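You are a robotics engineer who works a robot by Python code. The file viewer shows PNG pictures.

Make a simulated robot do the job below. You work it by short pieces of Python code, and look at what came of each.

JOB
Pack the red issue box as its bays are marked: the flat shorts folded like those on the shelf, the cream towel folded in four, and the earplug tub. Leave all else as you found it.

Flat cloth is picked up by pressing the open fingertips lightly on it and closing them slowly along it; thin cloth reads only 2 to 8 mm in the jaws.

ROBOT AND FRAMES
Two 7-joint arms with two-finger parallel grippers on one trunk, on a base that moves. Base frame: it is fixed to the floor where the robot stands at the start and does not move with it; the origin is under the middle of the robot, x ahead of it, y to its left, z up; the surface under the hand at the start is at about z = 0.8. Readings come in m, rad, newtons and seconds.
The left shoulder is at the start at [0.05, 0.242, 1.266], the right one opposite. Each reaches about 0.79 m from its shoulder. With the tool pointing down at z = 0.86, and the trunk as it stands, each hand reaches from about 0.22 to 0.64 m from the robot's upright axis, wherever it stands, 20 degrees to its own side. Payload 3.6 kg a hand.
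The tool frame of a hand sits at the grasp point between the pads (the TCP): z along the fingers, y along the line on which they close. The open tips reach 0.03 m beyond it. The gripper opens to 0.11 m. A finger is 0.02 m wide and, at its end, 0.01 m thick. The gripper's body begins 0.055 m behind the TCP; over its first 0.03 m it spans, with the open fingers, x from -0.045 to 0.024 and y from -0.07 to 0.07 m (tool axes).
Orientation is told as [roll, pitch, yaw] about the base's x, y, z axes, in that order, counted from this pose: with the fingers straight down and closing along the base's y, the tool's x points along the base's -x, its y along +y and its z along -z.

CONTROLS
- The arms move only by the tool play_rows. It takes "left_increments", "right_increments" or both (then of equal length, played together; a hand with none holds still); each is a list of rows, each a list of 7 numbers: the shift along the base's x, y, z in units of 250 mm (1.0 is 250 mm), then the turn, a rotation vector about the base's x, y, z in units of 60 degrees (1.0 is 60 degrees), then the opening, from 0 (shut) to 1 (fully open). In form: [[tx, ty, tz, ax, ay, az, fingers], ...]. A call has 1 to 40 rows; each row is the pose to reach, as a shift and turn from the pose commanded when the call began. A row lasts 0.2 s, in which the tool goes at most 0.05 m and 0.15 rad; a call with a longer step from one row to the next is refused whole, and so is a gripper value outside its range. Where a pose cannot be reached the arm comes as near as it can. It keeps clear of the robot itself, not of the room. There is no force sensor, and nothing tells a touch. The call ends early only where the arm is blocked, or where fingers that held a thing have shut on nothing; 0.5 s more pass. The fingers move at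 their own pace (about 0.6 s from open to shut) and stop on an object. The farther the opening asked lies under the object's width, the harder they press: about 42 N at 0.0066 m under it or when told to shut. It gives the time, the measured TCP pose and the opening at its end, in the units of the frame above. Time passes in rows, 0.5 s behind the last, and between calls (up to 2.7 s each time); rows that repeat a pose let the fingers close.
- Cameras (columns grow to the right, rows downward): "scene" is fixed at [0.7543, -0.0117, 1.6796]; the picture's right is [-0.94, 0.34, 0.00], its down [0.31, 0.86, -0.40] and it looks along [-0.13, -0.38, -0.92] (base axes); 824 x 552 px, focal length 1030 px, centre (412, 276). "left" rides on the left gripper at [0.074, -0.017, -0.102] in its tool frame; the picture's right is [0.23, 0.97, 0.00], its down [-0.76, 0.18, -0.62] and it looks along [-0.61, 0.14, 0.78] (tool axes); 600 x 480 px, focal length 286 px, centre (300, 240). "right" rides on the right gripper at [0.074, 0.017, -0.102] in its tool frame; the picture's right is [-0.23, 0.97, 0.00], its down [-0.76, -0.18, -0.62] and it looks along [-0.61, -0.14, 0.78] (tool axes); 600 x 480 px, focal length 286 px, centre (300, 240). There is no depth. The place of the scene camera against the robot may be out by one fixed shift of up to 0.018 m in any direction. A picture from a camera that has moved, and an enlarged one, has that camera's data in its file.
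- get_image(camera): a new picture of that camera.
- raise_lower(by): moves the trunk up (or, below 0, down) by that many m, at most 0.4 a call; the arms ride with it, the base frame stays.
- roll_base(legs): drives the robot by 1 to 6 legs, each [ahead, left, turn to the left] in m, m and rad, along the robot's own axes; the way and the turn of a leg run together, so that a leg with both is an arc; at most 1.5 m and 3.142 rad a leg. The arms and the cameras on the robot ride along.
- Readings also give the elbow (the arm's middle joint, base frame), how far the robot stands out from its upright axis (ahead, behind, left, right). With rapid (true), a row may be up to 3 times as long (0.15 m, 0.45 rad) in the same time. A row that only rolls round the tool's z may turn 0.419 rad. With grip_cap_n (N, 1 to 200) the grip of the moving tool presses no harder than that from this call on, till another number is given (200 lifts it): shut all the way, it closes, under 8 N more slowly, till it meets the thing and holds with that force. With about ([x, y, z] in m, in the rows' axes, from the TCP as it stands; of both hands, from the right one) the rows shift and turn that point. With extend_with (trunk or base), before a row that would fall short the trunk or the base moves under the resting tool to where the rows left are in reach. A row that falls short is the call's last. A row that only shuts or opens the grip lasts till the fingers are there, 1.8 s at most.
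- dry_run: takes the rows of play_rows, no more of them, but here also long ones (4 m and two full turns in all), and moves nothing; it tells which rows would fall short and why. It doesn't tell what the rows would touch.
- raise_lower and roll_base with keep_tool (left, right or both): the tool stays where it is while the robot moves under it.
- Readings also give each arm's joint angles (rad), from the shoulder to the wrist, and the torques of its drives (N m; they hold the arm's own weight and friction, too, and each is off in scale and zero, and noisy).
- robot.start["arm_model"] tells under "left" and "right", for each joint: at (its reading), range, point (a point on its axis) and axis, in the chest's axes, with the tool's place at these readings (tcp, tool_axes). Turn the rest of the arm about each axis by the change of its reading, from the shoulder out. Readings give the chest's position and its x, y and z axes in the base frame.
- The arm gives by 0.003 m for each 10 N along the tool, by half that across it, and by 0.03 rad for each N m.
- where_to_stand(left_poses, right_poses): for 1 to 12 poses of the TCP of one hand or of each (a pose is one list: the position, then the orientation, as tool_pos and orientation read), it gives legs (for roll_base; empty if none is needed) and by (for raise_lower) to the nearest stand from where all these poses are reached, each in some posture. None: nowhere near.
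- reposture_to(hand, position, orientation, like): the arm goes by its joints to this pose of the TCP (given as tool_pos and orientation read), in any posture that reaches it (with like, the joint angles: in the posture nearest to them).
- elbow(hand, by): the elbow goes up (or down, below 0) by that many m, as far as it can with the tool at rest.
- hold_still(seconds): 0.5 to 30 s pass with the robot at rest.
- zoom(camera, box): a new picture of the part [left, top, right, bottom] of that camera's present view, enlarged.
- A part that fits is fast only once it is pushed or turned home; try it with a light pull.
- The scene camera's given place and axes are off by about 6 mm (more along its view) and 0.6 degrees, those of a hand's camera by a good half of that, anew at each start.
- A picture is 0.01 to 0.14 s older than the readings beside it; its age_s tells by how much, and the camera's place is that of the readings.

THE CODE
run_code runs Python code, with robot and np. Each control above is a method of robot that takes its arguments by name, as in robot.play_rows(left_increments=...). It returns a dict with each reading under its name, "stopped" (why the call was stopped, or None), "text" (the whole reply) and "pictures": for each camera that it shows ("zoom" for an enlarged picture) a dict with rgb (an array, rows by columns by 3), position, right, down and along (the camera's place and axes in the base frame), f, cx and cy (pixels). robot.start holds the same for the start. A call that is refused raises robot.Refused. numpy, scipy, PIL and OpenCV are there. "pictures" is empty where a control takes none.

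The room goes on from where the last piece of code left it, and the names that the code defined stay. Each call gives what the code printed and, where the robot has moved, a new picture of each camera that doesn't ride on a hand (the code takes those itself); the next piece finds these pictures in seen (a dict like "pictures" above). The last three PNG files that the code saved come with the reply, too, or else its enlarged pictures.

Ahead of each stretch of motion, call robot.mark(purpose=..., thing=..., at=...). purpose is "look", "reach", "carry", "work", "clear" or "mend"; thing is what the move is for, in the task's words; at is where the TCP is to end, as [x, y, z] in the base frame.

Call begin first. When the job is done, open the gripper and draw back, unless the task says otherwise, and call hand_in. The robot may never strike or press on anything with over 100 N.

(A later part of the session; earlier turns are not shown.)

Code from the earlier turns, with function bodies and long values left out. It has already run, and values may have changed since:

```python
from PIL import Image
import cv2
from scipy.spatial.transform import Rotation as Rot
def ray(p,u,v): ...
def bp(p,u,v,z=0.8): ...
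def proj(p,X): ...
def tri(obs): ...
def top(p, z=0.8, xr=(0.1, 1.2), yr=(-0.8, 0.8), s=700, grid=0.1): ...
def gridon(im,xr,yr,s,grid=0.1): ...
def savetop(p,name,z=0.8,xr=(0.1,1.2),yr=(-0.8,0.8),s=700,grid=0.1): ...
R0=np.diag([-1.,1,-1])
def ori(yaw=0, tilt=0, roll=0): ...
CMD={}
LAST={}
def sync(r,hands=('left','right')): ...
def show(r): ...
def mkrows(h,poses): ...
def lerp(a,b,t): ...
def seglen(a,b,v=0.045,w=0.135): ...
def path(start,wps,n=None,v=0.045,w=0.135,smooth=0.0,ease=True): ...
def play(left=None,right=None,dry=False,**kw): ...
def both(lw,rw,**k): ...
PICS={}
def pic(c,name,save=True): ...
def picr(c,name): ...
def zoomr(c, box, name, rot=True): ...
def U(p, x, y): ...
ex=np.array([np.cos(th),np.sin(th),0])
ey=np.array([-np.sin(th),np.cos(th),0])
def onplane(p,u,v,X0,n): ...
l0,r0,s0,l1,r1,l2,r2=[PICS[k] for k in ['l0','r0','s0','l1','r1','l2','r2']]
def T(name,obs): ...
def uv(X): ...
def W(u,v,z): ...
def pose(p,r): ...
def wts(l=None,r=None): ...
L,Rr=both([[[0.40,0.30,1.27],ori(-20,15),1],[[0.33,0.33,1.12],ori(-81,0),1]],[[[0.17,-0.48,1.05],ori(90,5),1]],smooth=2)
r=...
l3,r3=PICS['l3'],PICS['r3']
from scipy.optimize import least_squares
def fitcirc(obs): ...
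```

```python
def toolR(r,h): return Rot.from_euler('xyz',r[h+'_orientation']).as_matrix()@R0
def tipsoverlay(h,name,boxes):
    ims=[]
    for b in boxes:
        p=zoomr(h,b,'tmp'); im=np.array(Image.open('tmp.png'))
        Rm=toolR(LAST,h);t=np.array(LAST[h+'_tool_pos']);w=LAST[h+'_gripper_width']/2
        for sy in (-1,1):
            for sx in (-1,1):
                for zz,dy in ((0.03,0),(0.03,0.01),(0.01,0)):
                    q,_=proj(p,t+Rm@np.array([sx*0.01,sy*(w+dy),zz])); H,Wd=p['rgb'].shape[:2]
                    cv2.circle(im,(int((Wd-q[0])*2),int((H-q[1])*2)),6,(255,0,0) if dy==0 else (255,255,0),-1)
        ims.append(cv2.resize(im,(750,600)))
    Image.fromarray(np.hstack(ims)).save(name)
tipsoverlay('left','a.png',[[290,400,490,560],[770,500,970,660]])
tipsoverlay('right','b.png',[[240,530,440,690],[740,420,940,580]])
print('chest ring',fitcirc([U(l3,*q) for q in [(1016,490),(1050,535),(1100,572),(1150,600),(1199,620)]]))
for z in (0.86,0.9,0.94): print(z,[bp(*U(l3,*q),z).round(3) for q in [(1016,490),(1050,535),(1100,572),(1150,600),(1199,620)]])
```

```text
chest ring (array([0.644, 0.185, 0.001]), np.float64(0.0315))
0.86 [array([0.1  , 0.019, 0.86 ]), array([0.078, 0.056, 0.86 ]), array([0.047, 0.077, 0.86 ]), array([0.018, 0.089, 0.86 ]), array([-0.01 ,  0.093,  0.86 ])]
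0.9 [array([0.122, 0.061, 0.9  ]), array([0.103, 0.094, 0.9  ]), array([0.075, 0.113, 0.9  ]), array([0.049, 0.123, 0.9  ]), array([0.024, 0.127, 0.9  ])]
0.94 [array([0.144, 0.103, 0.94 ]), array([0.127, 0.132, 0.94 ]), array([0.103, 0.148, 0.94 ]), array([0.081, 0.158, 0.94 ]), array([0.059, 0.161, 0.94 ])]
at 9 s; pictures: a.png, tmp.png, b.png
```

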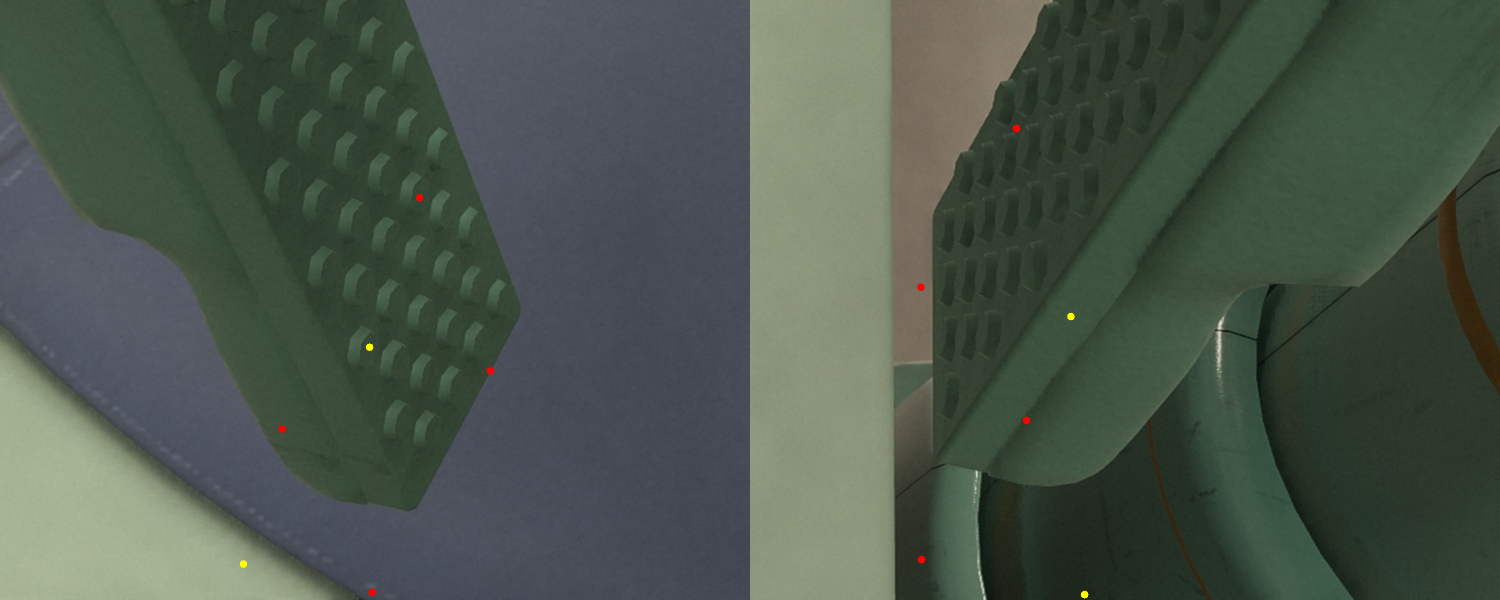

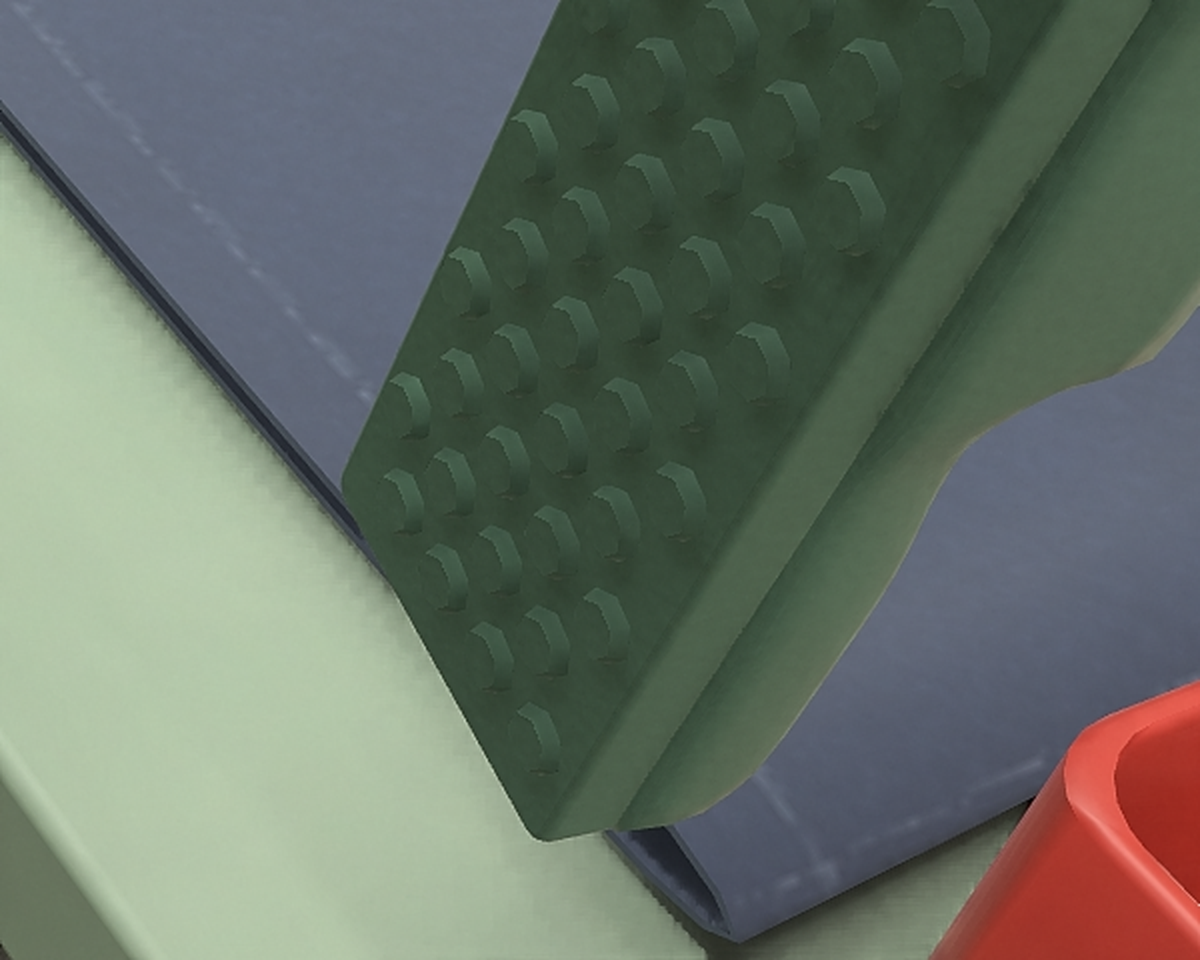

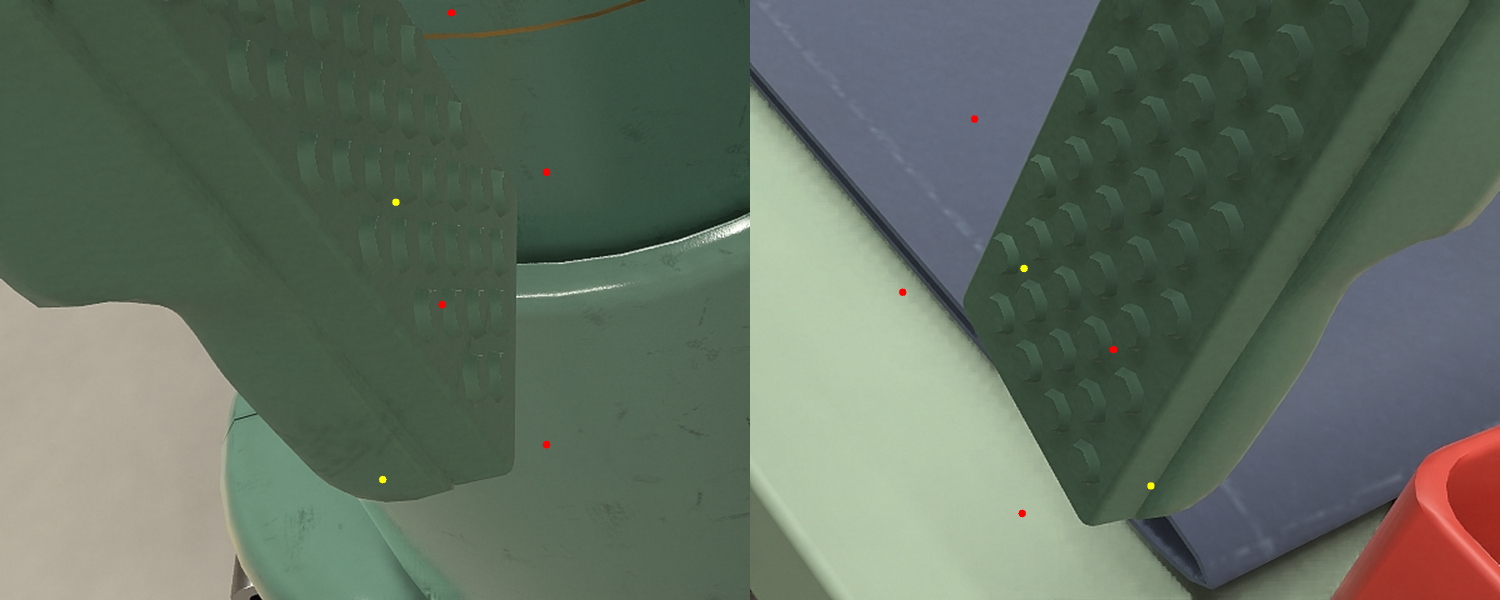

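```python
MNT={'left':dict(p=np.array([0.074,-0.017,-0.102])),'right':dict(p=np.array([0.074,0.017,-0.102]))}
# nominal camera axes in tool frame, from the start readings
for h,p in (('left',l0),('right',r0)):
    Rm=toolR(robot.start,h); A=np.stack([p['right'],p['down'],p['along']],1)
    u_,_,v_=np.linalg.svd(Rm.T@A); MNT[h]['A']=u_@v_; MNT[h]['p']=Rm.T@(p['position']-np.array(robot.start[h+'_tool_pos']))
    print(h,MNT[h])
CAMOF={id(l0):'left',id(l1):'left',id(l2):'left',id(l3):'left',id(r0):'right',id(r1):'right',id(r2):'right',id(r3):'right',id(s0):'scene'}
def corr(p,x):
    A=np.stack([p['right'],p['down'],p['along']],1); u_,_,v_=np.linalg.svd(A);A=u_@v_
    A2=A@Rot.from_rotvec(x[:3]).as_matrix(); q=dict(p); q['position']=np.array(p['position'])+A@x[3:6]
    q['right'],q['down'],q['along']=A2.T; return q
def toolcam(h):
    A=MNT[h]['A']; return dict(position=MNT[h]['p'],right=A[:,0],down=A[:,1],along=A[:,2],f=286.4,cx=300,cy=240,rgb=l0['rgb'])
TIP={'left':[((-1,1),(428.9,482.7)),((1,1),(400.4,536.3)),((-1,-1),(818.8,556.8)),((1,-1),(818.8,622.1))],
     'right':[((-1,1),(377.9,580.7)),((1,1),(377.1,656.4)),((-1,-1),(796.8,500.8)),((1,-1),(830.4,560.8))]}
FE={
'crotch':[(l0,236.5,173.5),U(r2,373,758),U(l3,578,373)],
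'Rhem':[(s0,667,185),(r0,291,50),U(r2,875,929),U(r3,862,576)],
'Rnotch':[(s0,509,301),(r0,372,201),U(r2,716,667),U(r3,1025,471)],
'Rwaist':[(s0,262,545),U(r2,552,457),U(r3,1156,330)],
'Rwaistlow':[(s0,306,521),U(r2,559,482),U(r3,1131,344)],
'Lwaistlow':[(l0,354,306),U(l1,845,647),U(l3,272,465)],
'Lwaist':[U(l1,868,621),U(l2,751,924),U(l3,234,450)],
'seam':[(l0,246,293),U(l1,1077,815),U(r2,377,535),U(l3,386,344)],
'Lnotch':[(l0,455,187),U(l1,612,806),U(l3,491,602)],
'Lhem':[(l0,572,3),U(l3,727,690)],
'tub':[(s0,230.5,478),U(r2,588,409)],
'S2':[(s0,394,176),U(r2,868,592)],
'S3':[(s0,441,153),U(r2,904,645),(r0,254,226)],
'S4':[(s0,362,25),U(r2,1069,604),U(r1,535,738)],
'S1':[(s0,313,46),U(r2,1026,557),U(r1,477,733)],
'T1':[(s0,72,202),U(r1,176,758)],
'T2':[(s0,126,178),U(r1,229,763)],
'T3':[(s0,142,351),U(r2,706,417)],
'T4':[(s0,196,325),U(r2,722,445)],
'towel':[(l0,444,235),U(l1,650,716),U(l3,389,600)],
'lab':[U(l2,777,802),U(l1,881,421.5)],
}
def BA():
    names=list(FE); X0=np.array([tri(FE[n])[0] for n in names]); off={'left':0,'right':6,'scene':12}
    pics={id(o[0]):o[0] for n in names for o in FE[n]}; pid=[k for k in pics if CAMOF[k]!='scene']
    def f(x,det=False):
        res=[];D={}
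        e={k:x[19+3*len(names)+3*i:][:3] for i,k in enumerate(pid)}
        C={}
        for k,p in pics.items():
            C[k]=corr(p,x[off[CAMOF[k]]:][:6])
            if k in e: C[k]['position']=C[k]['position']+e[k]
        for i,n in enumerate(names):
            X=x[19+3*i:22+3*i]
            for p,u,v in FE[n]:
                q,_=proj(C[id(p)],X); d=(q-[u,v])/(1.5 if CAMOF[id(p)]=='scene' else 0.8); res+=list(d); D.setdefault(n,[]).append(d.round(1))
        for h in TIP:
            c=corr(toolcam(h),x[off[h]:][:6])
            for (sx,sy),(a,b) in TIP[h]:
                q,_=proj(c,[sx*(0.0095+x[18]),sy*0.055,0.03]); d=(q-[600-a/2,480-b/2])/0.8; res+=list(d); D.setdefault(h,[]).append(d.round(1))
            res+=list(x[off[h]:][:3]/0.006)+list(x[off[h]+3:][:3]/0.004)
        res+=list(x[12:15]/0.01)+list(x[15:18]/0.012)+[x[18]/0.001]
        for k in e: res+=list(e[k]/0.002)
        return D if det else np.array(res)
    s=least_squares(f,np.r_[np.zeros(19),X0.ravel(),np.zeros(3*len(pid))],loss='soft_l1',x_scale=0.003)
    D=f(s.x,True)
    for i,n in enumerate(names): print(n,uv(s.x[19+3*i:22+3*i]),[tuple(map(float,d)) for d in D[n]])
    print(D['left'],D['right'],s.x[18])
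    return {k:s.x[o:o+6] for k,o in off.items()}
CAL=BA(); print({k:v.round(4) for k,v in CAL.items()})
```

```text
left {'p': array([ 0.07336211, -0.01755062, -0.10171203]), 'A': array([[ 2.27356107e-01, -7.61329832e-01, -6.07195264e-01],
       [ 9.73811686e-01,  1.77748131e-01,  1.41761776e-01],
       [ 3.54542297e-07, -6.23524249e-01,  7.81804010e-01]])}
right {'p': array([ 0.07429559,  0.01752076, -0.10173032]), 'A': array([[-2.26414875e-01, -7.61450476e-01, -6.07395651e-01],
       [ 9.74030932e-01, -1.76860462e-01, -1.41365201e-01],
       [ 2.18324342e-04, -6.23629336e-01,  7.81720157e-01]])}
crotch [ 0.498 -0.12   0.796] [(0.3, -0.5), (-0.0, 0.6), (-0.0, 0.3)]
Rhem [ 0.308 -0.437  0.806] [(-0.4, -0.3), (0.7, -0.1), (-0.1, -0.6), (-0.8, -0.3)]
Rnotch [ 0.499 -0.406  0.803] [(0.2, 0.3), (-0.2, -0.3), (0.1, 0.0), (-0.4, 0.2)]
Rwaist [ 0.787 -0.316  0.808] [(0.2, -0.1), (0.5, 0.6), (-0.1, -0.5)]
Rwaistlow [ 0.748 -0.317  0.804] [(-0.5, -0.3), (-0.2, 0.2), (1.0, 0.2)]
Lwaistlow [0.749 0.079 0.802] [(-0.1, 0.2), (0.1, -0.1), (-0.1, -0.1)]
Lwaist [0.789 0.074 0.808] [(0.7, 1.5), (-3.7, 0.2), (-0.7, -0.5)]
seam [ 0.725 -0.119  0.8  ] [(0.3, -0.7), (0.2, 0.5), (-0.4, 0.6), (-1.0, 0.9)]
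Lnotch [0.497 0.168 0.801] [(-0.2, 0.6), (1.5, -1.7), (0.9, 0.1)]
Lhem [0.306 0.197 0.803] [(0.0, -0.1), (0.2, 0.0)]
tub [ 0.784 -0.361  0.871] [(-0.1, -0.2), (0.3, -0.1)]
S2 [ 0.531 -0.568  0.808] [(-0.1, -0.3), (0.3, -0.1)]
S3 [ 0.478 -0.57   0.802] [(0.4, 0.3), (1.4, -0.6), (-1.7, 1.1)]
S4 [ 0.477 -0.741  0.804] [(-0.1, -0.0), (-0.3, -0.2), (0.4, -0.2)]
S1 [ 0.532 -0.741  0.803] [(0.1, -0.1), (0.4, 0.1), (-0.3, 0.1)]
T1 [ 0.811 -0.69   0.803] [(-0.0, -0.1), (-0.0, -0.1)]
T2 [ 0.756 -0.691  0.802] [(-0.1, -0.2), (-0.0, -0.2)]
T3 [ 0.809 -0.518  0.806] [(0.2, 0.6), (-1.1, 0.3)]
T4 [ 0.758 -0.518  0.805] [(0.2, 0.6), (-1.1, 0.3)]
towel [0.577 0.185 0.8  ] [(0.3, 0.3), (-0.5, -0.4), (-0.0, -0.4)]
lab [0.63  0.121 1.123] [(0.5, -0.2), (-0.5, 0.1)]
[array([-0.1,  0.1]), array([ 0., -0.]), array([0. , 0.2]), array([-0.1, -0.3])] [array([-0.1, -1.5]), array([-0.4, -0.5]), array([0.4, 0.7]), array([0.4, 1.3])] 6.917212180805608e-06
{'left': array([ 0.0002,  0.005 ,  0.0023,  0.0013, -0.0055, -0.0026]), 'right': array([-0.0074, -0.0074,  0.0027,  0.0027, -0.0012,  0.0092]), 'scene': array([-0.0001, -0.0031, -0.0087, -0.0043,  0.0029,  0.014 ])}
at 9 s; pictures: none, as the robot has not moved
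```

```python
def pic(c,name,save=True):
    p=robot.get_image(camera=c)['pictures'][c]; raw=p; p=corr(p,CAL[c]); p['raw']=raw; PICS[name]=p
    if save: Image.fromarray(p['rgb']).save(name+'.png')
    return p
def zoomr(c,box,name,rot=True):
    b=[600-box[2]/2,480-box[3]/2,600-box[0]/2,480-box[1]/2] if rot else box
    p=corr(robot.zoom(camera=c,box=[int(round(x)) for x in b])['pictures']['zoom'],CAL[c]); PICS[name]=p
    im=p['rgb'][::-1,::-1] if rot else p['rgb']
    Image.fromarray(im).resize((im.shape[1]*2,im.shape[0]*2) if rot else (im.shape[1],im.shape[0]),Image.LANCZOS).save(name+'.png'); return p
TH=9.3
def pitch_of(zc): return 0.085+1.2*max(0,1.2675-zc)
def chest_of(u,v,hd,zc):
    pt=pitch_of(zc); Rb=Rot.from_euler('z',TH+hd,degrees=True)
    return W(u,v,0)+Rb.apply([0.365*np.sin(pt),0,zc]), Rb*Rot.from_euler('y',pt)
def emu(stand,left=None,right=None):
    c,Rc=chest_of(*stand); c0=np.array(LAST['chest position']); Rc0=Rot.from_matrix(np.array(LAST['chest axes']).T)
    Q=Rc0*Rc.inv(); a={}
    for h,ps in (('left',left),('right',right)):
        if ps: a[h+'_increments']=mkrows(h,[[c0+Q.apply(np.array(p[0])-c),Q*p[1],0.5] for p in ps])
    try: return robot.dry_run(**a)['text']
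    except robot.Refused as e: return 'REFUSED '+str(e)
import re,time
def brief(t):
    if 'every row' in t: return 'OK'
    return ' | '.join(re.sub(r'; (the last pose|no clear|with extend|it does).*','',x).replace(' hand would fall short','').replace('the arm ','') for x in t.split('\n'))
Z0=0.828
def foldpose(s):
    # s 0..1
    hh=1-abs(2*s-1)**1.6
    return [W(0.36,0.18-0.595*s,Z0+0.22*hh),ori(TH-90),0],[W(0.73,0.06-0.355*s,Z0+0.12*hh),ori(TH+90),0]
t0=time.time()
for hd in (20,35,50):
  for v in (-0.1,-0.2,-0.3,-0.4,-0.5,-0.6):
    out=[]
    for s in (0,0.5,1):
        a,b=foldpose(s); out.append(brief(emu((0.07,v,hd,1.12),[a],[b])))
    print(hd,v,out)
print(time.time()-t0)
```

```text
20 -0.1 ['OK', "left: row 1 (row 1: would meet the robot's body; short by 0.171 m and 0.192 rad", "left: row 1 (row 1: would meet the robot's body; short by 0.468 m and 0.332 rad"]
20 -0.2 ['right: row 1 (row 1: is stretched; short by 0.06 m and 0.035 rad', "left: row 1 (row 1: would meet the robot's body; short by 0.026 m and 0.035 rad", "left: row 1 (row 1: would meet the robot's body; short by 0.357 m and 0.279 rad"]
20 -0.3 ['right: row 1 (row 1: is stretched; short by 0.137 m and 0.07 rad', 'OK', "left: row 1 (row 1: would meet the robot's body; short by 0.235 m and 0.227 rad"]
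20 -0.4 ['right: row 1 (row 1: joint 2 at its end (1 is at the shoulder); short by 0.219 m and 0.105 rad', 'right: row 1 (row 1: is stretched; short by 0.069 m and 0.052 rad', 'OK']
20 -0.5 ['right: row 1 (row 1: joint 2 at its end (1 is at the shoulder); short by 0.304 m and 0.122 rad', 'right: row 1 (row 1: is stretched; short by 0.148 m and 0.07 rad', 'right: row 1 (row 1: is stretched; short by 0.019 m and 0.017 rad']
20 -0.6 ['right: row 1 (row 1: joint 2 at its end (1 is at the shoulder); short by 0.394 m and 0.14 rad', 'right: row 1 (row 1: joint 2 at its end (1 is at the shoulder); short by 0.232 m and 0.105 rad', 'right: row 1 (row 1: is stretched; short by 0.094 m and 0.035 rad']
35 -0.1 ['OK', "left: row 1 (row 1: would meet the robot's body; short by 0.262 m and 0.367 rad", 'left: row 1 (row 1: joint 4 at its end (1 is at the shoulder); short by 0.718 m and 0.681 rad']
35 -0.2 ['OK', "left: row 1 (row 1: would meet the robot's body; short by 0.108 m and 0.192 rad; another posture of reaches the last pose", 'left: row 1 (row 1: joint 4 at its end (1 is at the shoulder); short by 0.614 m and 0.663 rad']
35 -0.3 ['right: row 1 (row 1: is stretched; short by 0.063 m and 0.07 rad', 'OK', 'left: row 1 (row 1: joint 4 at its end (1 is at the shoulder); short by 0.495 m and 0.628 rad']
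35 -0.4 ['right: row 1 (row 1: is stretched; short by 0.149 m and 0.122 rad', 'OK', "left: row 1 (row 1: would meet the robot's body; short by 0.22 m and 0.314 rad"]
35 -0.5 ['right: row 1 (row 1: is stretched; short by 0.237 m and 0.175 rad', 'right: row 1 (row 1: is stretched; short by 0.075 m and 0.052 rad', 'OK']
35 -0.6 ['left: row 1 (row 1: is stretched; short by 0.022 m and 0.035 rad | right: row 1 (row 1: is stretched; short by 0.327 m and 0.209 rad', 'right: row 1 (row 1: is stretched; short by 0.161 m and 0.122 rad', 'right: row 1 (row 1: is stretched; short by 0.018 m and 0.017 rad']
50 -0.1 ['OK', 'left: row 1 (row 1: joint 4 at its end (1 is at the shoulder); short by 0.488 m and 0.838 rad', 'left: row 1 (row 1: joint 4 at its end (1 is at the shoulder); short by 0.785 m and 0.942 rad']
50 -0.2 ['OK', "left: row 1 (row 1: would meet the robot's body; short by 0.216 m and 0.436 rad; another posture of reaches the last pose", 'left: row 1 (row 1: joint 4 at its end (1 is at the shoulder); short by 0.689 m and 0.925 rad']
50 -0.3 ['OK', 'OK', 'left: row 1 (row 1: joint 4 at its end (1 is at the shoulder); short by 0.589 m and 0.89 rad']
50 -0.4 ['right: row 1 (row 1: is stretched; short by 0.076 m and 0.105 rad', 'OK', 'left: row 1 (row 1: joint 4 at its end (1 is at the shoulder); short by 0.474 m and 0.82 rad']
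50 -0.5 ['right: row 1 (row 1: is stretched; short by 0.167 m and 0.192 rad', 'OK', "left: row 1 (row 1: would meet the robot's body; short by 0.146 m and 0.297 rad; another posture of reaches the last pose"]
50 -0.6 ['left: row 1 (row 1: is stretched; short by 0.082 m and 0.209 rad | right: row 1 (row 1: is stretched; short by 0.259 m and 0.279 rad', 'right: row 1 (row 1: is stretched; short by 0.089 m and 0.122 rad', 'OK']
18.118083477020264
at 9 s; pictures: scene
```

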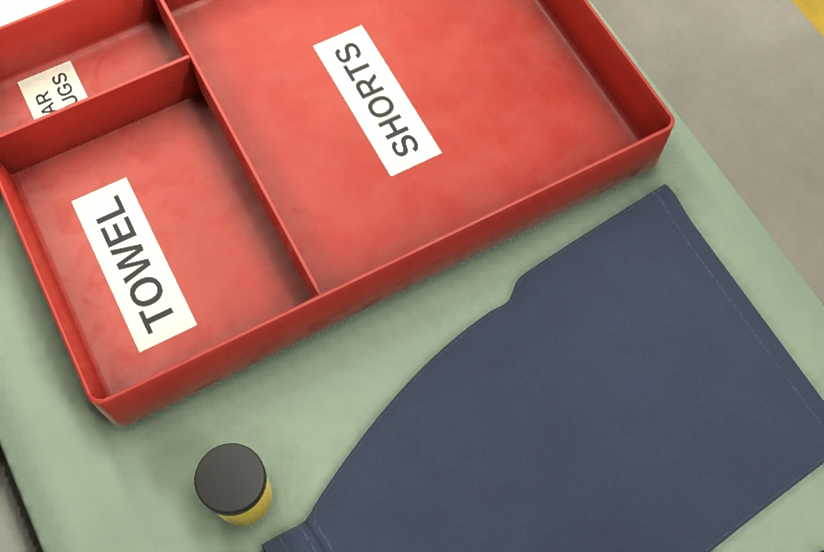

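```python
for k in ['l0','l1','l2','l3','r0','r1','r2','r3','s0']:
    PICS[k+'c']=corr(PICS[k],CAL[CAMOF[id(PICS[k])]])
zoomr('left',[900,150,1200,650],'z1')
for q in [(1016,487),(1040,458),(1058,440)]: print(q,onplane(*U(PICS['l3c'],*q),np.zeros(3),np.array([0.25,1,0])).round(3))
Xl=W(0.63,0.121,1.123)
for q in [(243,571),(938,782),(913,848),(258,632)]: print(q,uv(onplane(*U(PICS['l2c'],*q),Xl,ex)))
print(uv(bp(*U(PICS['l2c'],890,605),1.163)))
for v0,v1 in ((-0.20,-0.46),(-0.22,-0.48)):
  for hd in (30,35,40):
    A=[[W(0.34,0.182,Z0),ori(TH-90),0],[W(0.36,0.182,Z0),ori(TH-90),0],[W(0.36,0.01,Z0+0.21),ori(TH-90),0]]
    B=[[W(0.755,0.06,Z0),ori(TH+90),0],[W(0.73,0.06,Z0),ori(TH+90),0],[W(0.73,0.01,Z0+0.09),ori(TH+90,12),0]]
    A2=[[W(0.36,-0.25,Z0+0.21),ori(TH-90),0],[W(0.36,-0.415,Z0+.01),ori(TH-90),0],[W(0.335,-0.415,Z0+.01),ori(TH-90),0]]
    B2=[[W(0.73,-0.25,Z0+0.09),ori(TH+90,12),0],[W(0.73,-0.295,Z0+.01),ori(TH+90),0],[W(0.755,-0.295,Z0+.01),ori(TH+90),0]]
    print(v0,hd,brief(emu((0.07,v0,hd,1.12),A,B)),'##',brief(emu((0.07,v1,hd,1.12),A2,B2)))
```

```text
(1016, 487) [ 0.079 -0.02   0.818]
(1040, 458) [ 0.081 -0.02   0.856]
(1058, 440) [ 0.08  -0.02   0.879]
(243, 571) [0.63  0.419 1.161]
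(938, 782) [0.63  0.067 1.163]
(913, 848) [0.63  0.065 1.124]
(258, 632) [0.63  0.415 1.121]
[0.766 0.065 1.163]
-0.2 30 right: row 1, 2 (row 1: is stretched; short by 0.029 m and 0.017 rad; another posture of reaches the last pose ## left: row 3 (row 3: would meet the robot's body; short by 0.014 m and 0.0 rad
-0.2 35 right: row 1 (row 1: is stretched; short by 0.005 m and 0.0 rad; another posture of reaches the last pose ## left: row 3 (row 3: would meet the robot's body; short by 0.012 m and 0.0 rad
-0.2 40 OK ## left: row 3 (row 3: would meet the robot's body; short by 0.011 m and 0.0 rad
-0.22 30 right: row 1, 2, 3 (row 1: is stretched; short by 0.044 m and 0.035 rad; another posture of reaches the last pose ## left: row 3 (row 3: would meet the robot's body; short by 0.011 m and 0.0 rad
-0.22 35 right: row 1 (row 1: is stretched; short by 0.019 m and 0.017 rad; another posture of reaches the last pose ## left: row 3 (row 3: would meet the robot's body; short by 0.009 m and 0.0 rad
-0.22 40 OK ## left: row 3 (row 3: would meet the robot's body; short by 0.008 m and 0.0 rad
at 9 s; pictures: scene, z1.png
```

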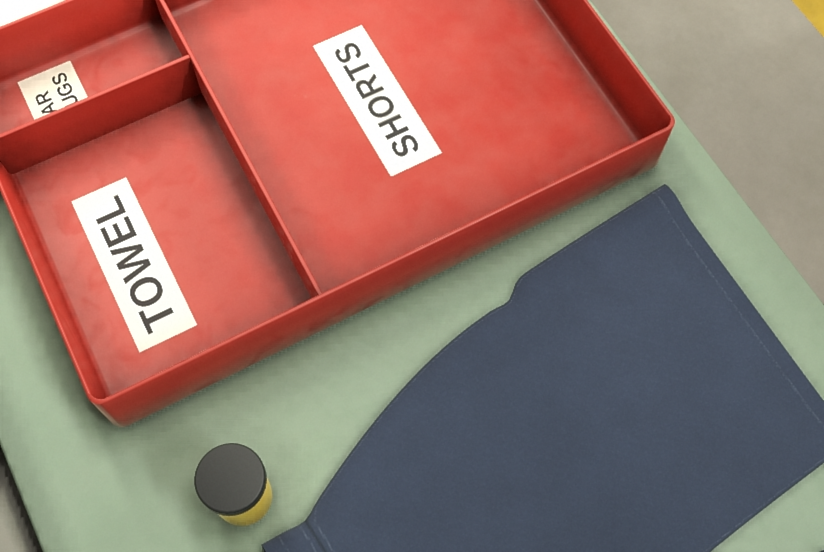

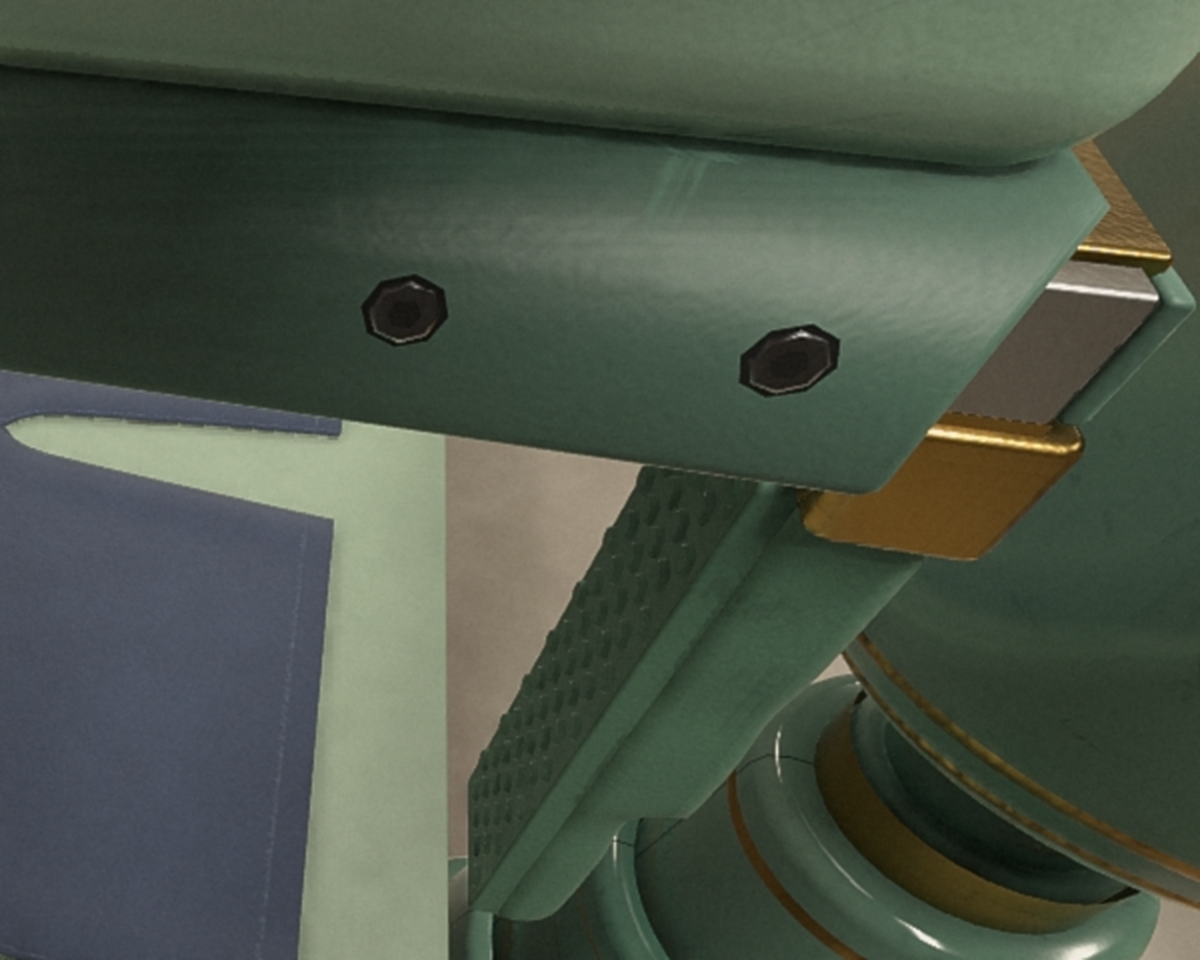

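```python
def stand_now():
    x,y,h=LAST['robot x, y, heading']; p=np.array([x,y,0]); return np.array([p@ex,p@ey,np.degrees(h)-TH]).round(4)
def leg_to(u,v,hd):
    x,y,h=LAST['robot x, y, heading']; d=W(u,v,0)[:2]-[x,y]; t=np.radians(TH+hd)-h
    d=np.array([[np.cos(h),np.sin(h)],[-np.sin(h),np.cos(h)]])@d
    if abs(t)>1e-4: d=np.linalg.solve(np.array([[np.sin(t),-(1-np.cos(t))],[1-np.cos(t),np.sin(t)]])/t,d)
    return [float(d[0]),float(d[1]),float(t)]
def after(r):
    if r.get('stopped'): print(r['text'])
    sync(r); show(r); print('  stand',stand_now(),'L',uv(CMD['left'][0]),'R',uv(CMD['right'][0]),r.get('stands out')); return r
robot.mark(purpose='reach',thing='the flat shorts',at=list(map(float,W(0.34,0.18,0.97))))
lg=leg_to(0.06,-0.21,40); print(lg)
r=after(robot.roll_base(legs=[lg]))
picr('left','l4');picr('right','r4')
```

```text
[0.00499459321086228, -0.22743961056133147, 0.8624473212332044]
stopped: None clock 12.1
  left [0.0575, 0.2695, 1.1203] [  0.1   0.  -31.1] w 0.1101 cmd [0.0575 0.2695 1.1203] elb [-0.231, 0.2588, 1.279] q [1.792, 1.386, -1.548, 2.311, 2.386, -2.053, 0.211]
  right [0.5717, -0.3759, 1.0496] [  0.   -5.  139.7] w 0.1101 cmd [ 0.5717 -0.3759  1.0496] elb [0.415, -0.6011, 1.3361] q [1.244, 2.232, -1.478, 2.367, 2.084, -1.44, -1.044]
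  base [0.0975, -0.1928, 0.871] chest [0.1164, -0.1723, 1.2678] [-0.381, 0.382]
  stand [ 0.0651 -0.206  40.6046] L [0.1   0.257 1.12 ] R [ 0.503 -0.463  1.05 ] [0.4, 0.29, 0.61, 0.59]
at 12 s; pictures: scene, l4.png, r4.png
```

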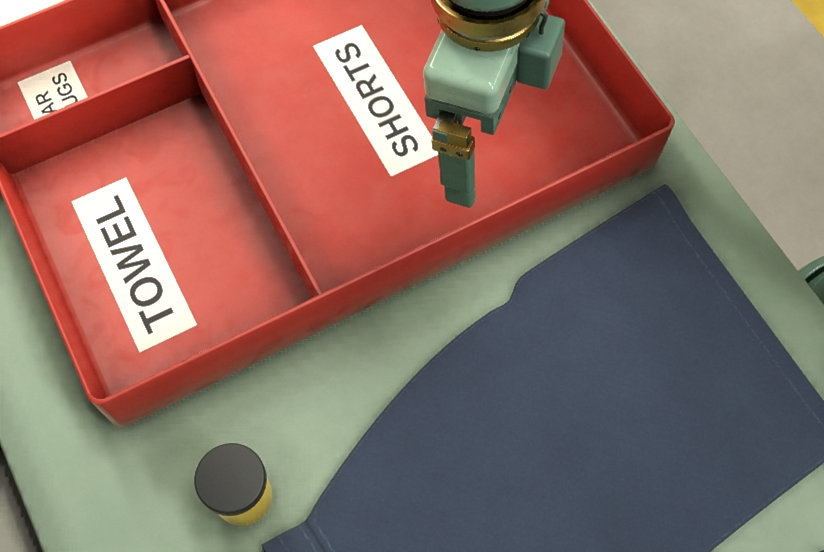

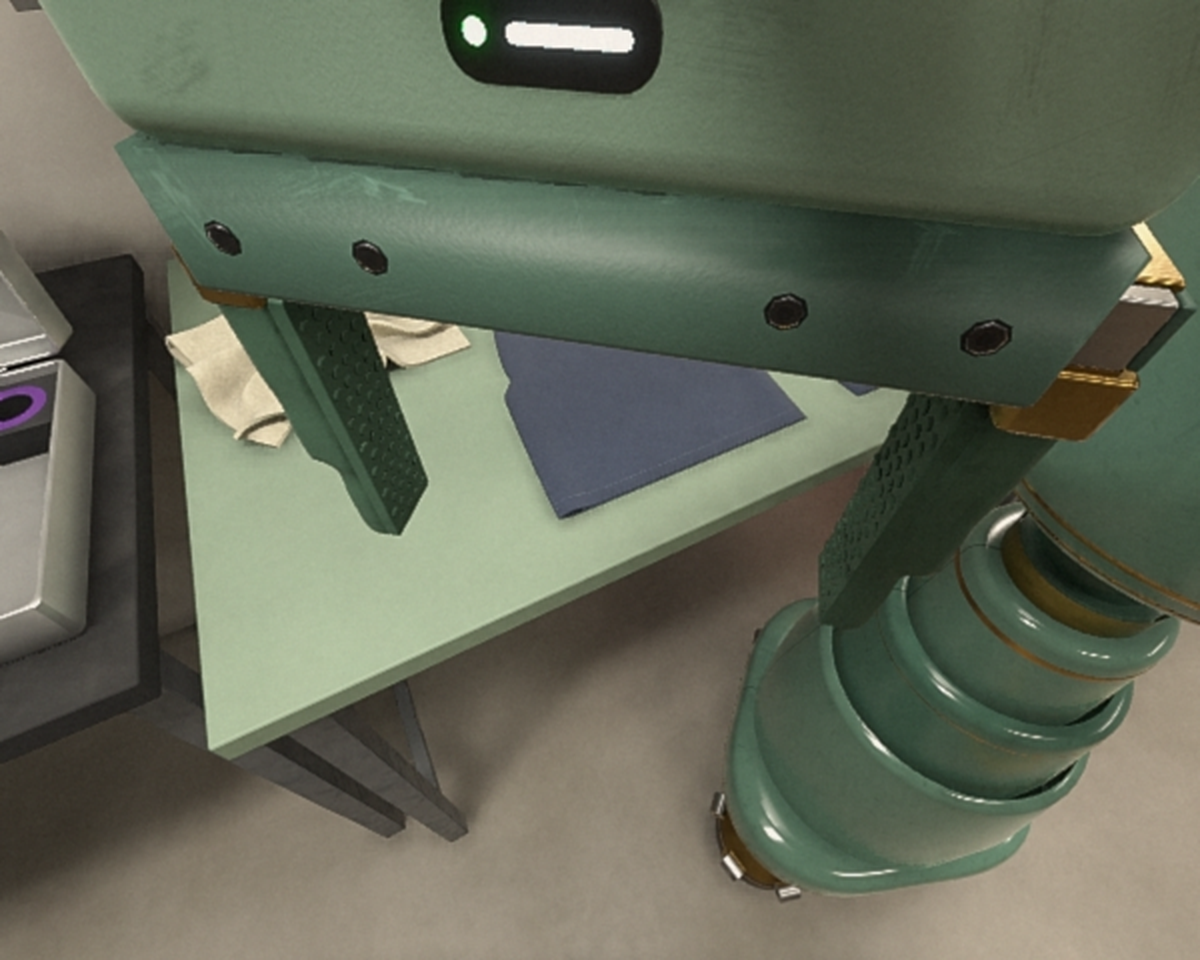

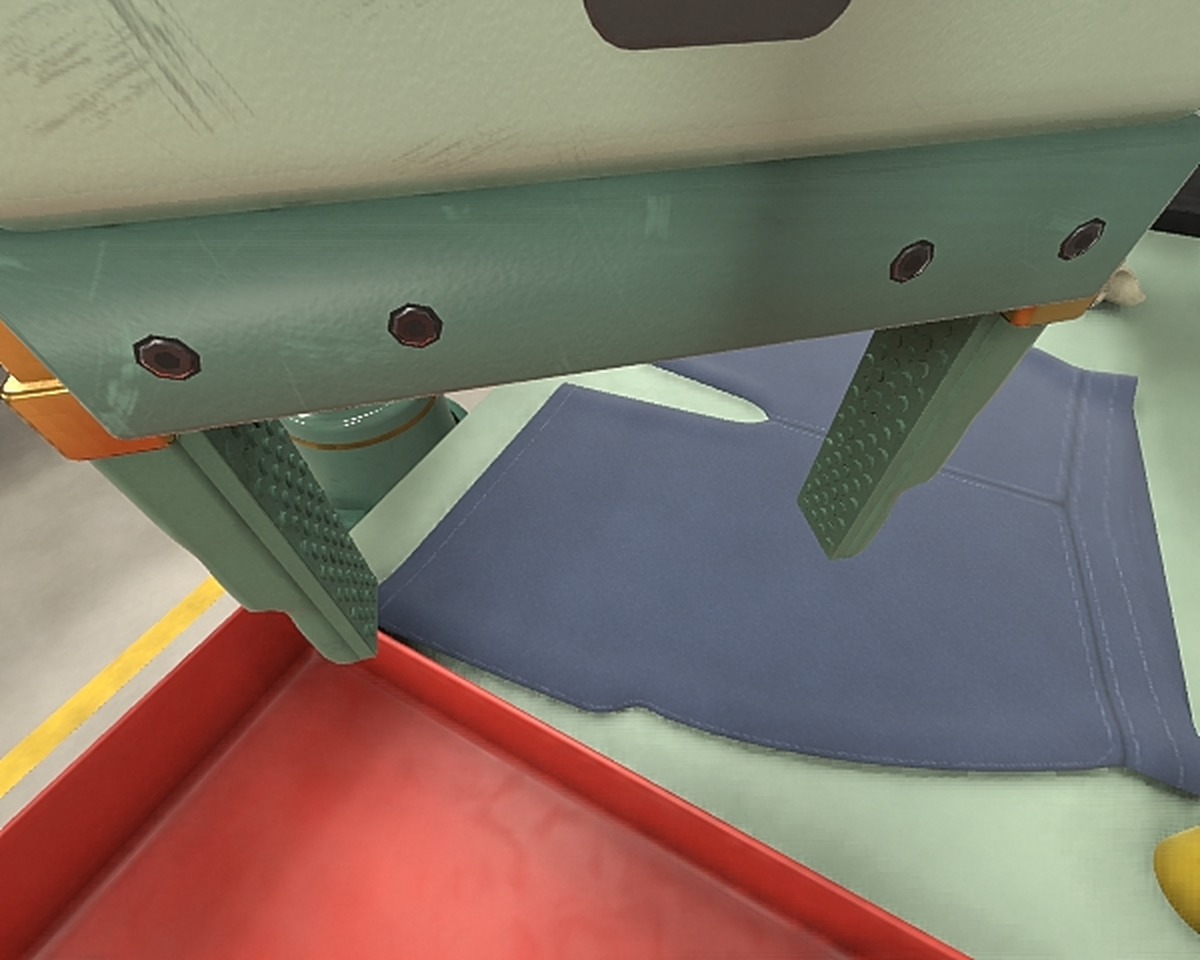

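```python
print('Lhem',uv(bp(*U(PICS['l4'],560,517),0.803)),'towel',uv(bp(*U(PICS['l4'],471,345),0.8)),'crotch',uv(bp(*U(PICS['r4'],768,417),0.798)),'Lwaist',uv(bp(*U(PICS['r4'],1137,377),0.808)))
r=after(robot.raise_lower(by=-0.15,keep_tool='right'))
print(r['chest axes'])
p=picr('left','l5')
```

```text
Lhem [0.305 0.196 0.803] towel [0.575 0.185 0.8  ] crotch [ 0.488 -0.108  0.798] Lwaist [0.782 0.086 0.808]
stopped: None clock 15.1
  left [0.0568, 0.269, 0.9709] [  0.2   0.2 -31.1] w 0.1101 cmd [0.0568 0.269  0.9709] elb [-0.2279, 0.274, 1.1111] q [1.419, 1.491, -0.981, 2.477, 2.468, -2.149, 0.325]
  right [0.5713, -0.3762, 1.0503] [ -0.2  -5.  139.7] w 0.1101 cmd [ 0.5713 -0.3762  1.0503] elb [0.3519, -0.562, 1.2449] q [1.297, 2.564, -0.979, 2.325, 2.733, -1.829, -1.133]
  base [0.0973, -0.1928, 0.869] chest [0.146, -0.136, 1.1181] [-0.231, 0.532]
  stand [ 0.0649 -0.206  40.49  ] L [0.1   0.256 0.971] R [ 0.503 -0.464  1.05 ] [0.4, 0.29, 0.62, 0.59]
[[0.6309, 0.7452, -0.2161], [-0.7632, 0.6461, 0.0], [0.1396, 0.1649, 0.9764]]
at 15 s; pictures: scene, l5.png
```

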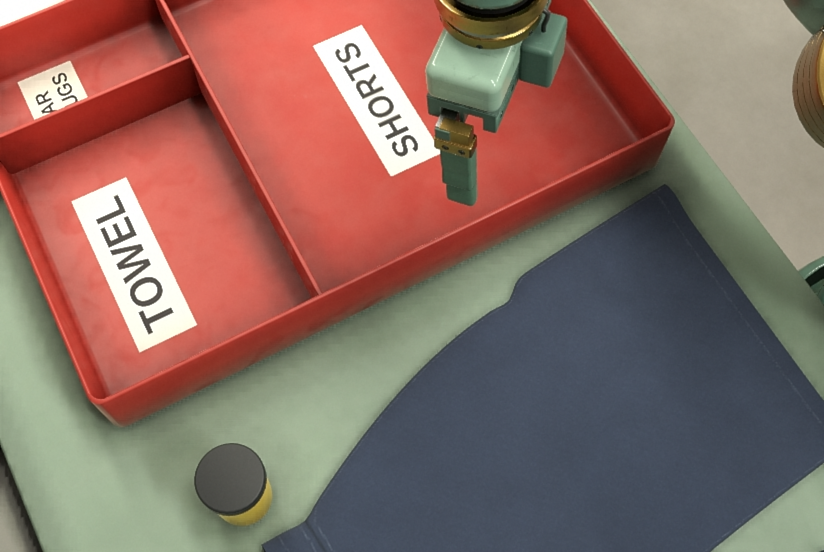

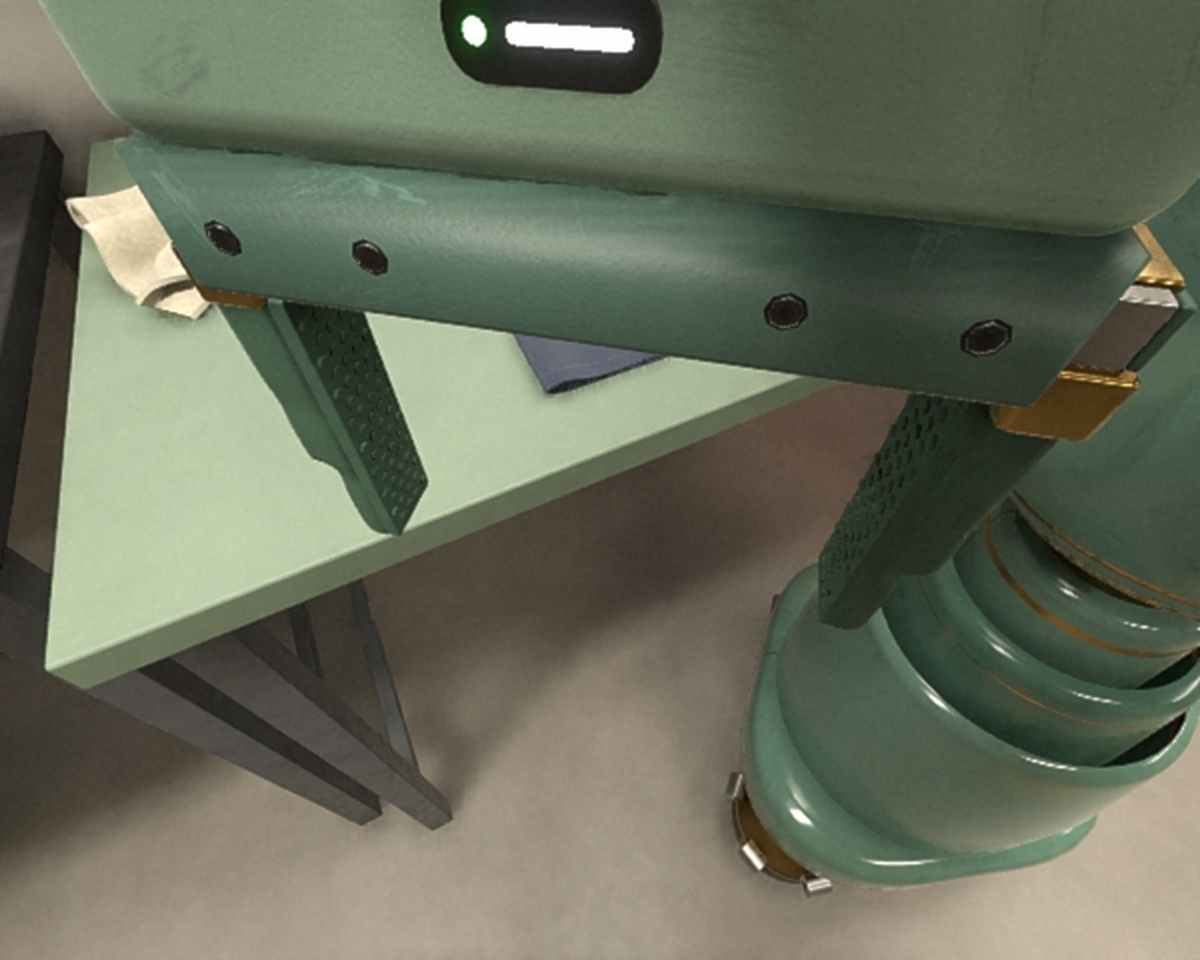

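```python
def pitch_of(zc): return 0.085+0.89*max(0,1.2675-zc)
def chest_of(u,v,hd,zc):
    pt=pitch_of(zc); Rb=Rot.from_euler('z',TH+hd,degrees=True)
    return W(u,v,0)+Rb.apply([0.348*np.sin(pt),0,zc]), Rb*Rot.from_euler('y',pt)
G=lambda w: w/0.11
A=[[W(0.34,0.19,0.90),ori(TH-90),0.5],[W(0.34,0.182,Z0),ori(TH-90),0],[W(0.36,0.182,Z0),ori(TH-90),0],[W(0.36,0.01,Z0+0.21),ori(TH-90),0]]
B=[[W(0.75,0.055,0.90),ori(TH+90),0.5],[W(0.755,0.06,Z0),ori(TH+90),0],[W(0.73,0.06,Z0),ori(TH+90),0],[W(0.73,0.01,Z0+0.09),ori(TH+90,12),0]]
play(A,B,dry=True)
for v1 in (-0.46,-0.48,-0.50):
    A2=[[W(0.36,0.01+v1+0.206,Z0+0.21),ori(TH-90),0],[W(0.36,-0.415,Z0+.01),ori(TH-90),0],[W(0.335,-0.415,Z0+.01),ori(TH-90),0]]
    B2=[[W(0.73,0.01+v1+0.206,Z0+0.09),ori(TH+90,12),0],[W(0.73,-0.295,Z0+.01),ori(TH+90),0],[W(0.755,-0.295,Z0+.01),ori(TH+90),0]]
    print(v1,brief(emu((0.065,v1,40.5,1.118),A2,B2)))
```

```text
right hand would fall short: row 2 (row 2: the arm is stretched; short by 0.034 m and 0.0 rad; another posture of the arm reaches the last pose; with extend_with the robot looks for a place from which the rows are in reach)
-0.46 OK
-0.48 OK
-0.5 OK
at 15 s; pictures: scene
```

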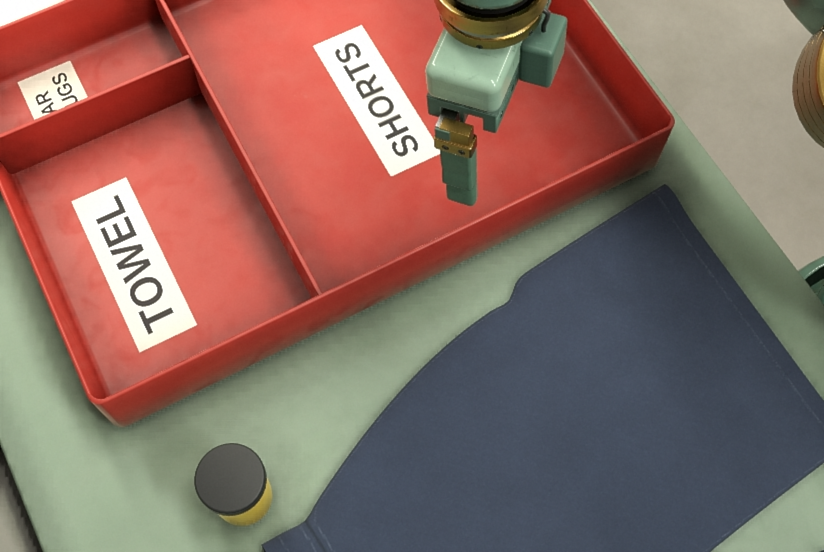

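```python
def test_start(st,dx=0):
    A=[[W(0.34,0.182,Z0),ori(TH-90),0],[W(0.36,0.182,Z0),ori(TH-90),0],[W(0.36,0.02,Z0+0.21),ori(TH-90),0]]
    B=[[W(0.755+dx,0.06,Z0),ori(TH+90),0],[W(0.73,0.06,Z0),ori(TH+90),0],[W(0.73,0.02,Z0+0.08),ori(TH+90,12),0]]
    return brief(emu(st,A,B))
def test_end(st,ride):
    A2=[[W(0.36,0.02-ride,Z0+0.21),ori(TH-90),0],[W(0.36,-0.415,Z0+.01),ori(TH-90),0],[W(0.335,-0.415,Z0+.01),ori(TH-90),0]]
    B2=[[W(0.73,0.02-ride,Z0+0.08),ori(TH+90,12),0],[W(0.73,-0.295,Z0+.01),ori(TH+90),0],[W(0.755,-0.295,Z0+.01),ori(TH+90),0]]
    return brief(emu(st,A2,B2))
for u in (0.065,0.08):
  for v in (-0.17,-0.15,-0.13):
    print(u,v,test_start((u,v,40.5,1.118),0.01),'##',test_end((u,v-0.28,40.5,1.118),0.28))
```

```text
0.065 -0.17 OK ## OK
0.065 -0.15 OK ## left: row 2 (row 2: joint 2 at its end (1 is at the shoulder); short by 0.003 m and 0.0 rad; another posture of reaches the last pose
0.065 -0.13 OK ## left: row 1, 2, 3 (row 1: joint 4 at its end (1 is at the shoulder); short by 0.351 m and 0.733 rad
0.08 -0.17 OK ## left: row 3 (row 3: would meet the robot's body; short by 0.009 m and 0.0 rad
0.08 -0.15 OK ## left: row 3 (row 3: would meet the robot's body; short by 0.009 m and 0.0 rad
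0.08 -0.13 OK ## left: row 1, 2, 3 (row 1: joint 4 at its end (1 is at the shoulder); short by 0.353 m and 0.768 rad
at 15 s; pictures: scene
```

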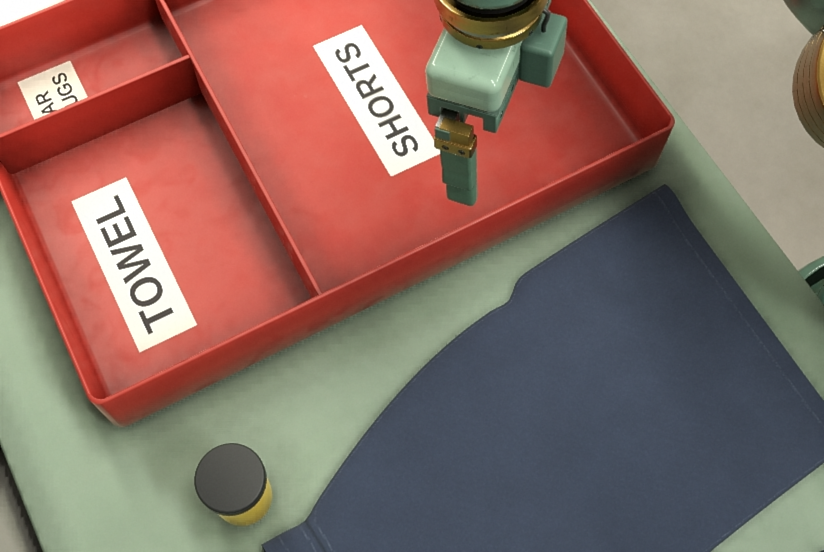

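```python
robot.mark(purpose='reach',thing='the flat shorts',at=list(map(float,W(0.34,0.182,0.86))))
r=after(robot.roll_base(legs=[leg_to(0.065,-0.165,40.5)]))
L,Rr=both([[W(0.30,0.21,0.93),ori(TH-85),0.6],[W(0.342,0.18,0.86),ori(TH-90),G(0.05)]],
          [[W(0.66,-0.15,0.94),ori(TH+100),0.7],[W(0.735,-0.01,0.875),ori(TH+90),0.5],[W(0.748,0.05,0.86),ori(TH+90),G(0.05)]],smooth=1.5)
r=play(L,Rr,dry=True)
if 'every row' in r['text']:
    r=play(L,Rr)
    picr('left','l6');picr('right','r6')
```

```text
stopped: None clock 16.5
  left [0.0503, 0.3102, 0.9707] [  0.2   0.2 -31.1] w 0.1101 cmd [0.0503 0.3102 0.9707] elb [-0.2351, 0.3149, 1.111] q [1.417, 1.489, -0.983, 2.477, 2.466, -2.149, 0.325]
  right [0.5644, -0.3351, 1.05] [ -0.2  -5.  139.7] w 0.1101 cmd [ 0.5644 -0.3351  1.05  ] elb [0.346, -0.5211, 1.245] q [1.297, 2.562, -0.979, 2.325, 2.733, -1.827, -1.133]
  base [0.0888, -0.1575, 0.862] chest [0.1395, -0.0956, 1.1177] [-0.231, 0.532]
  stand [ 0.0622 -0.1698 40.089 ] L [0.1   0.298 0.971] R [ 0.503 -0.422  1.05 ] [0.4, 0.31, 0.62, 0.59]
right hand would fall short: row 15, 16 (row 15: joint 1, 2 at its end (1 is at the shoulder); short by 0.024 m and 0.0 rad; another posture of the arm reaches the last pose; with extend_with the robot looks for a place from which the rows are in reach)
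at 16 s; pictures: scene
```

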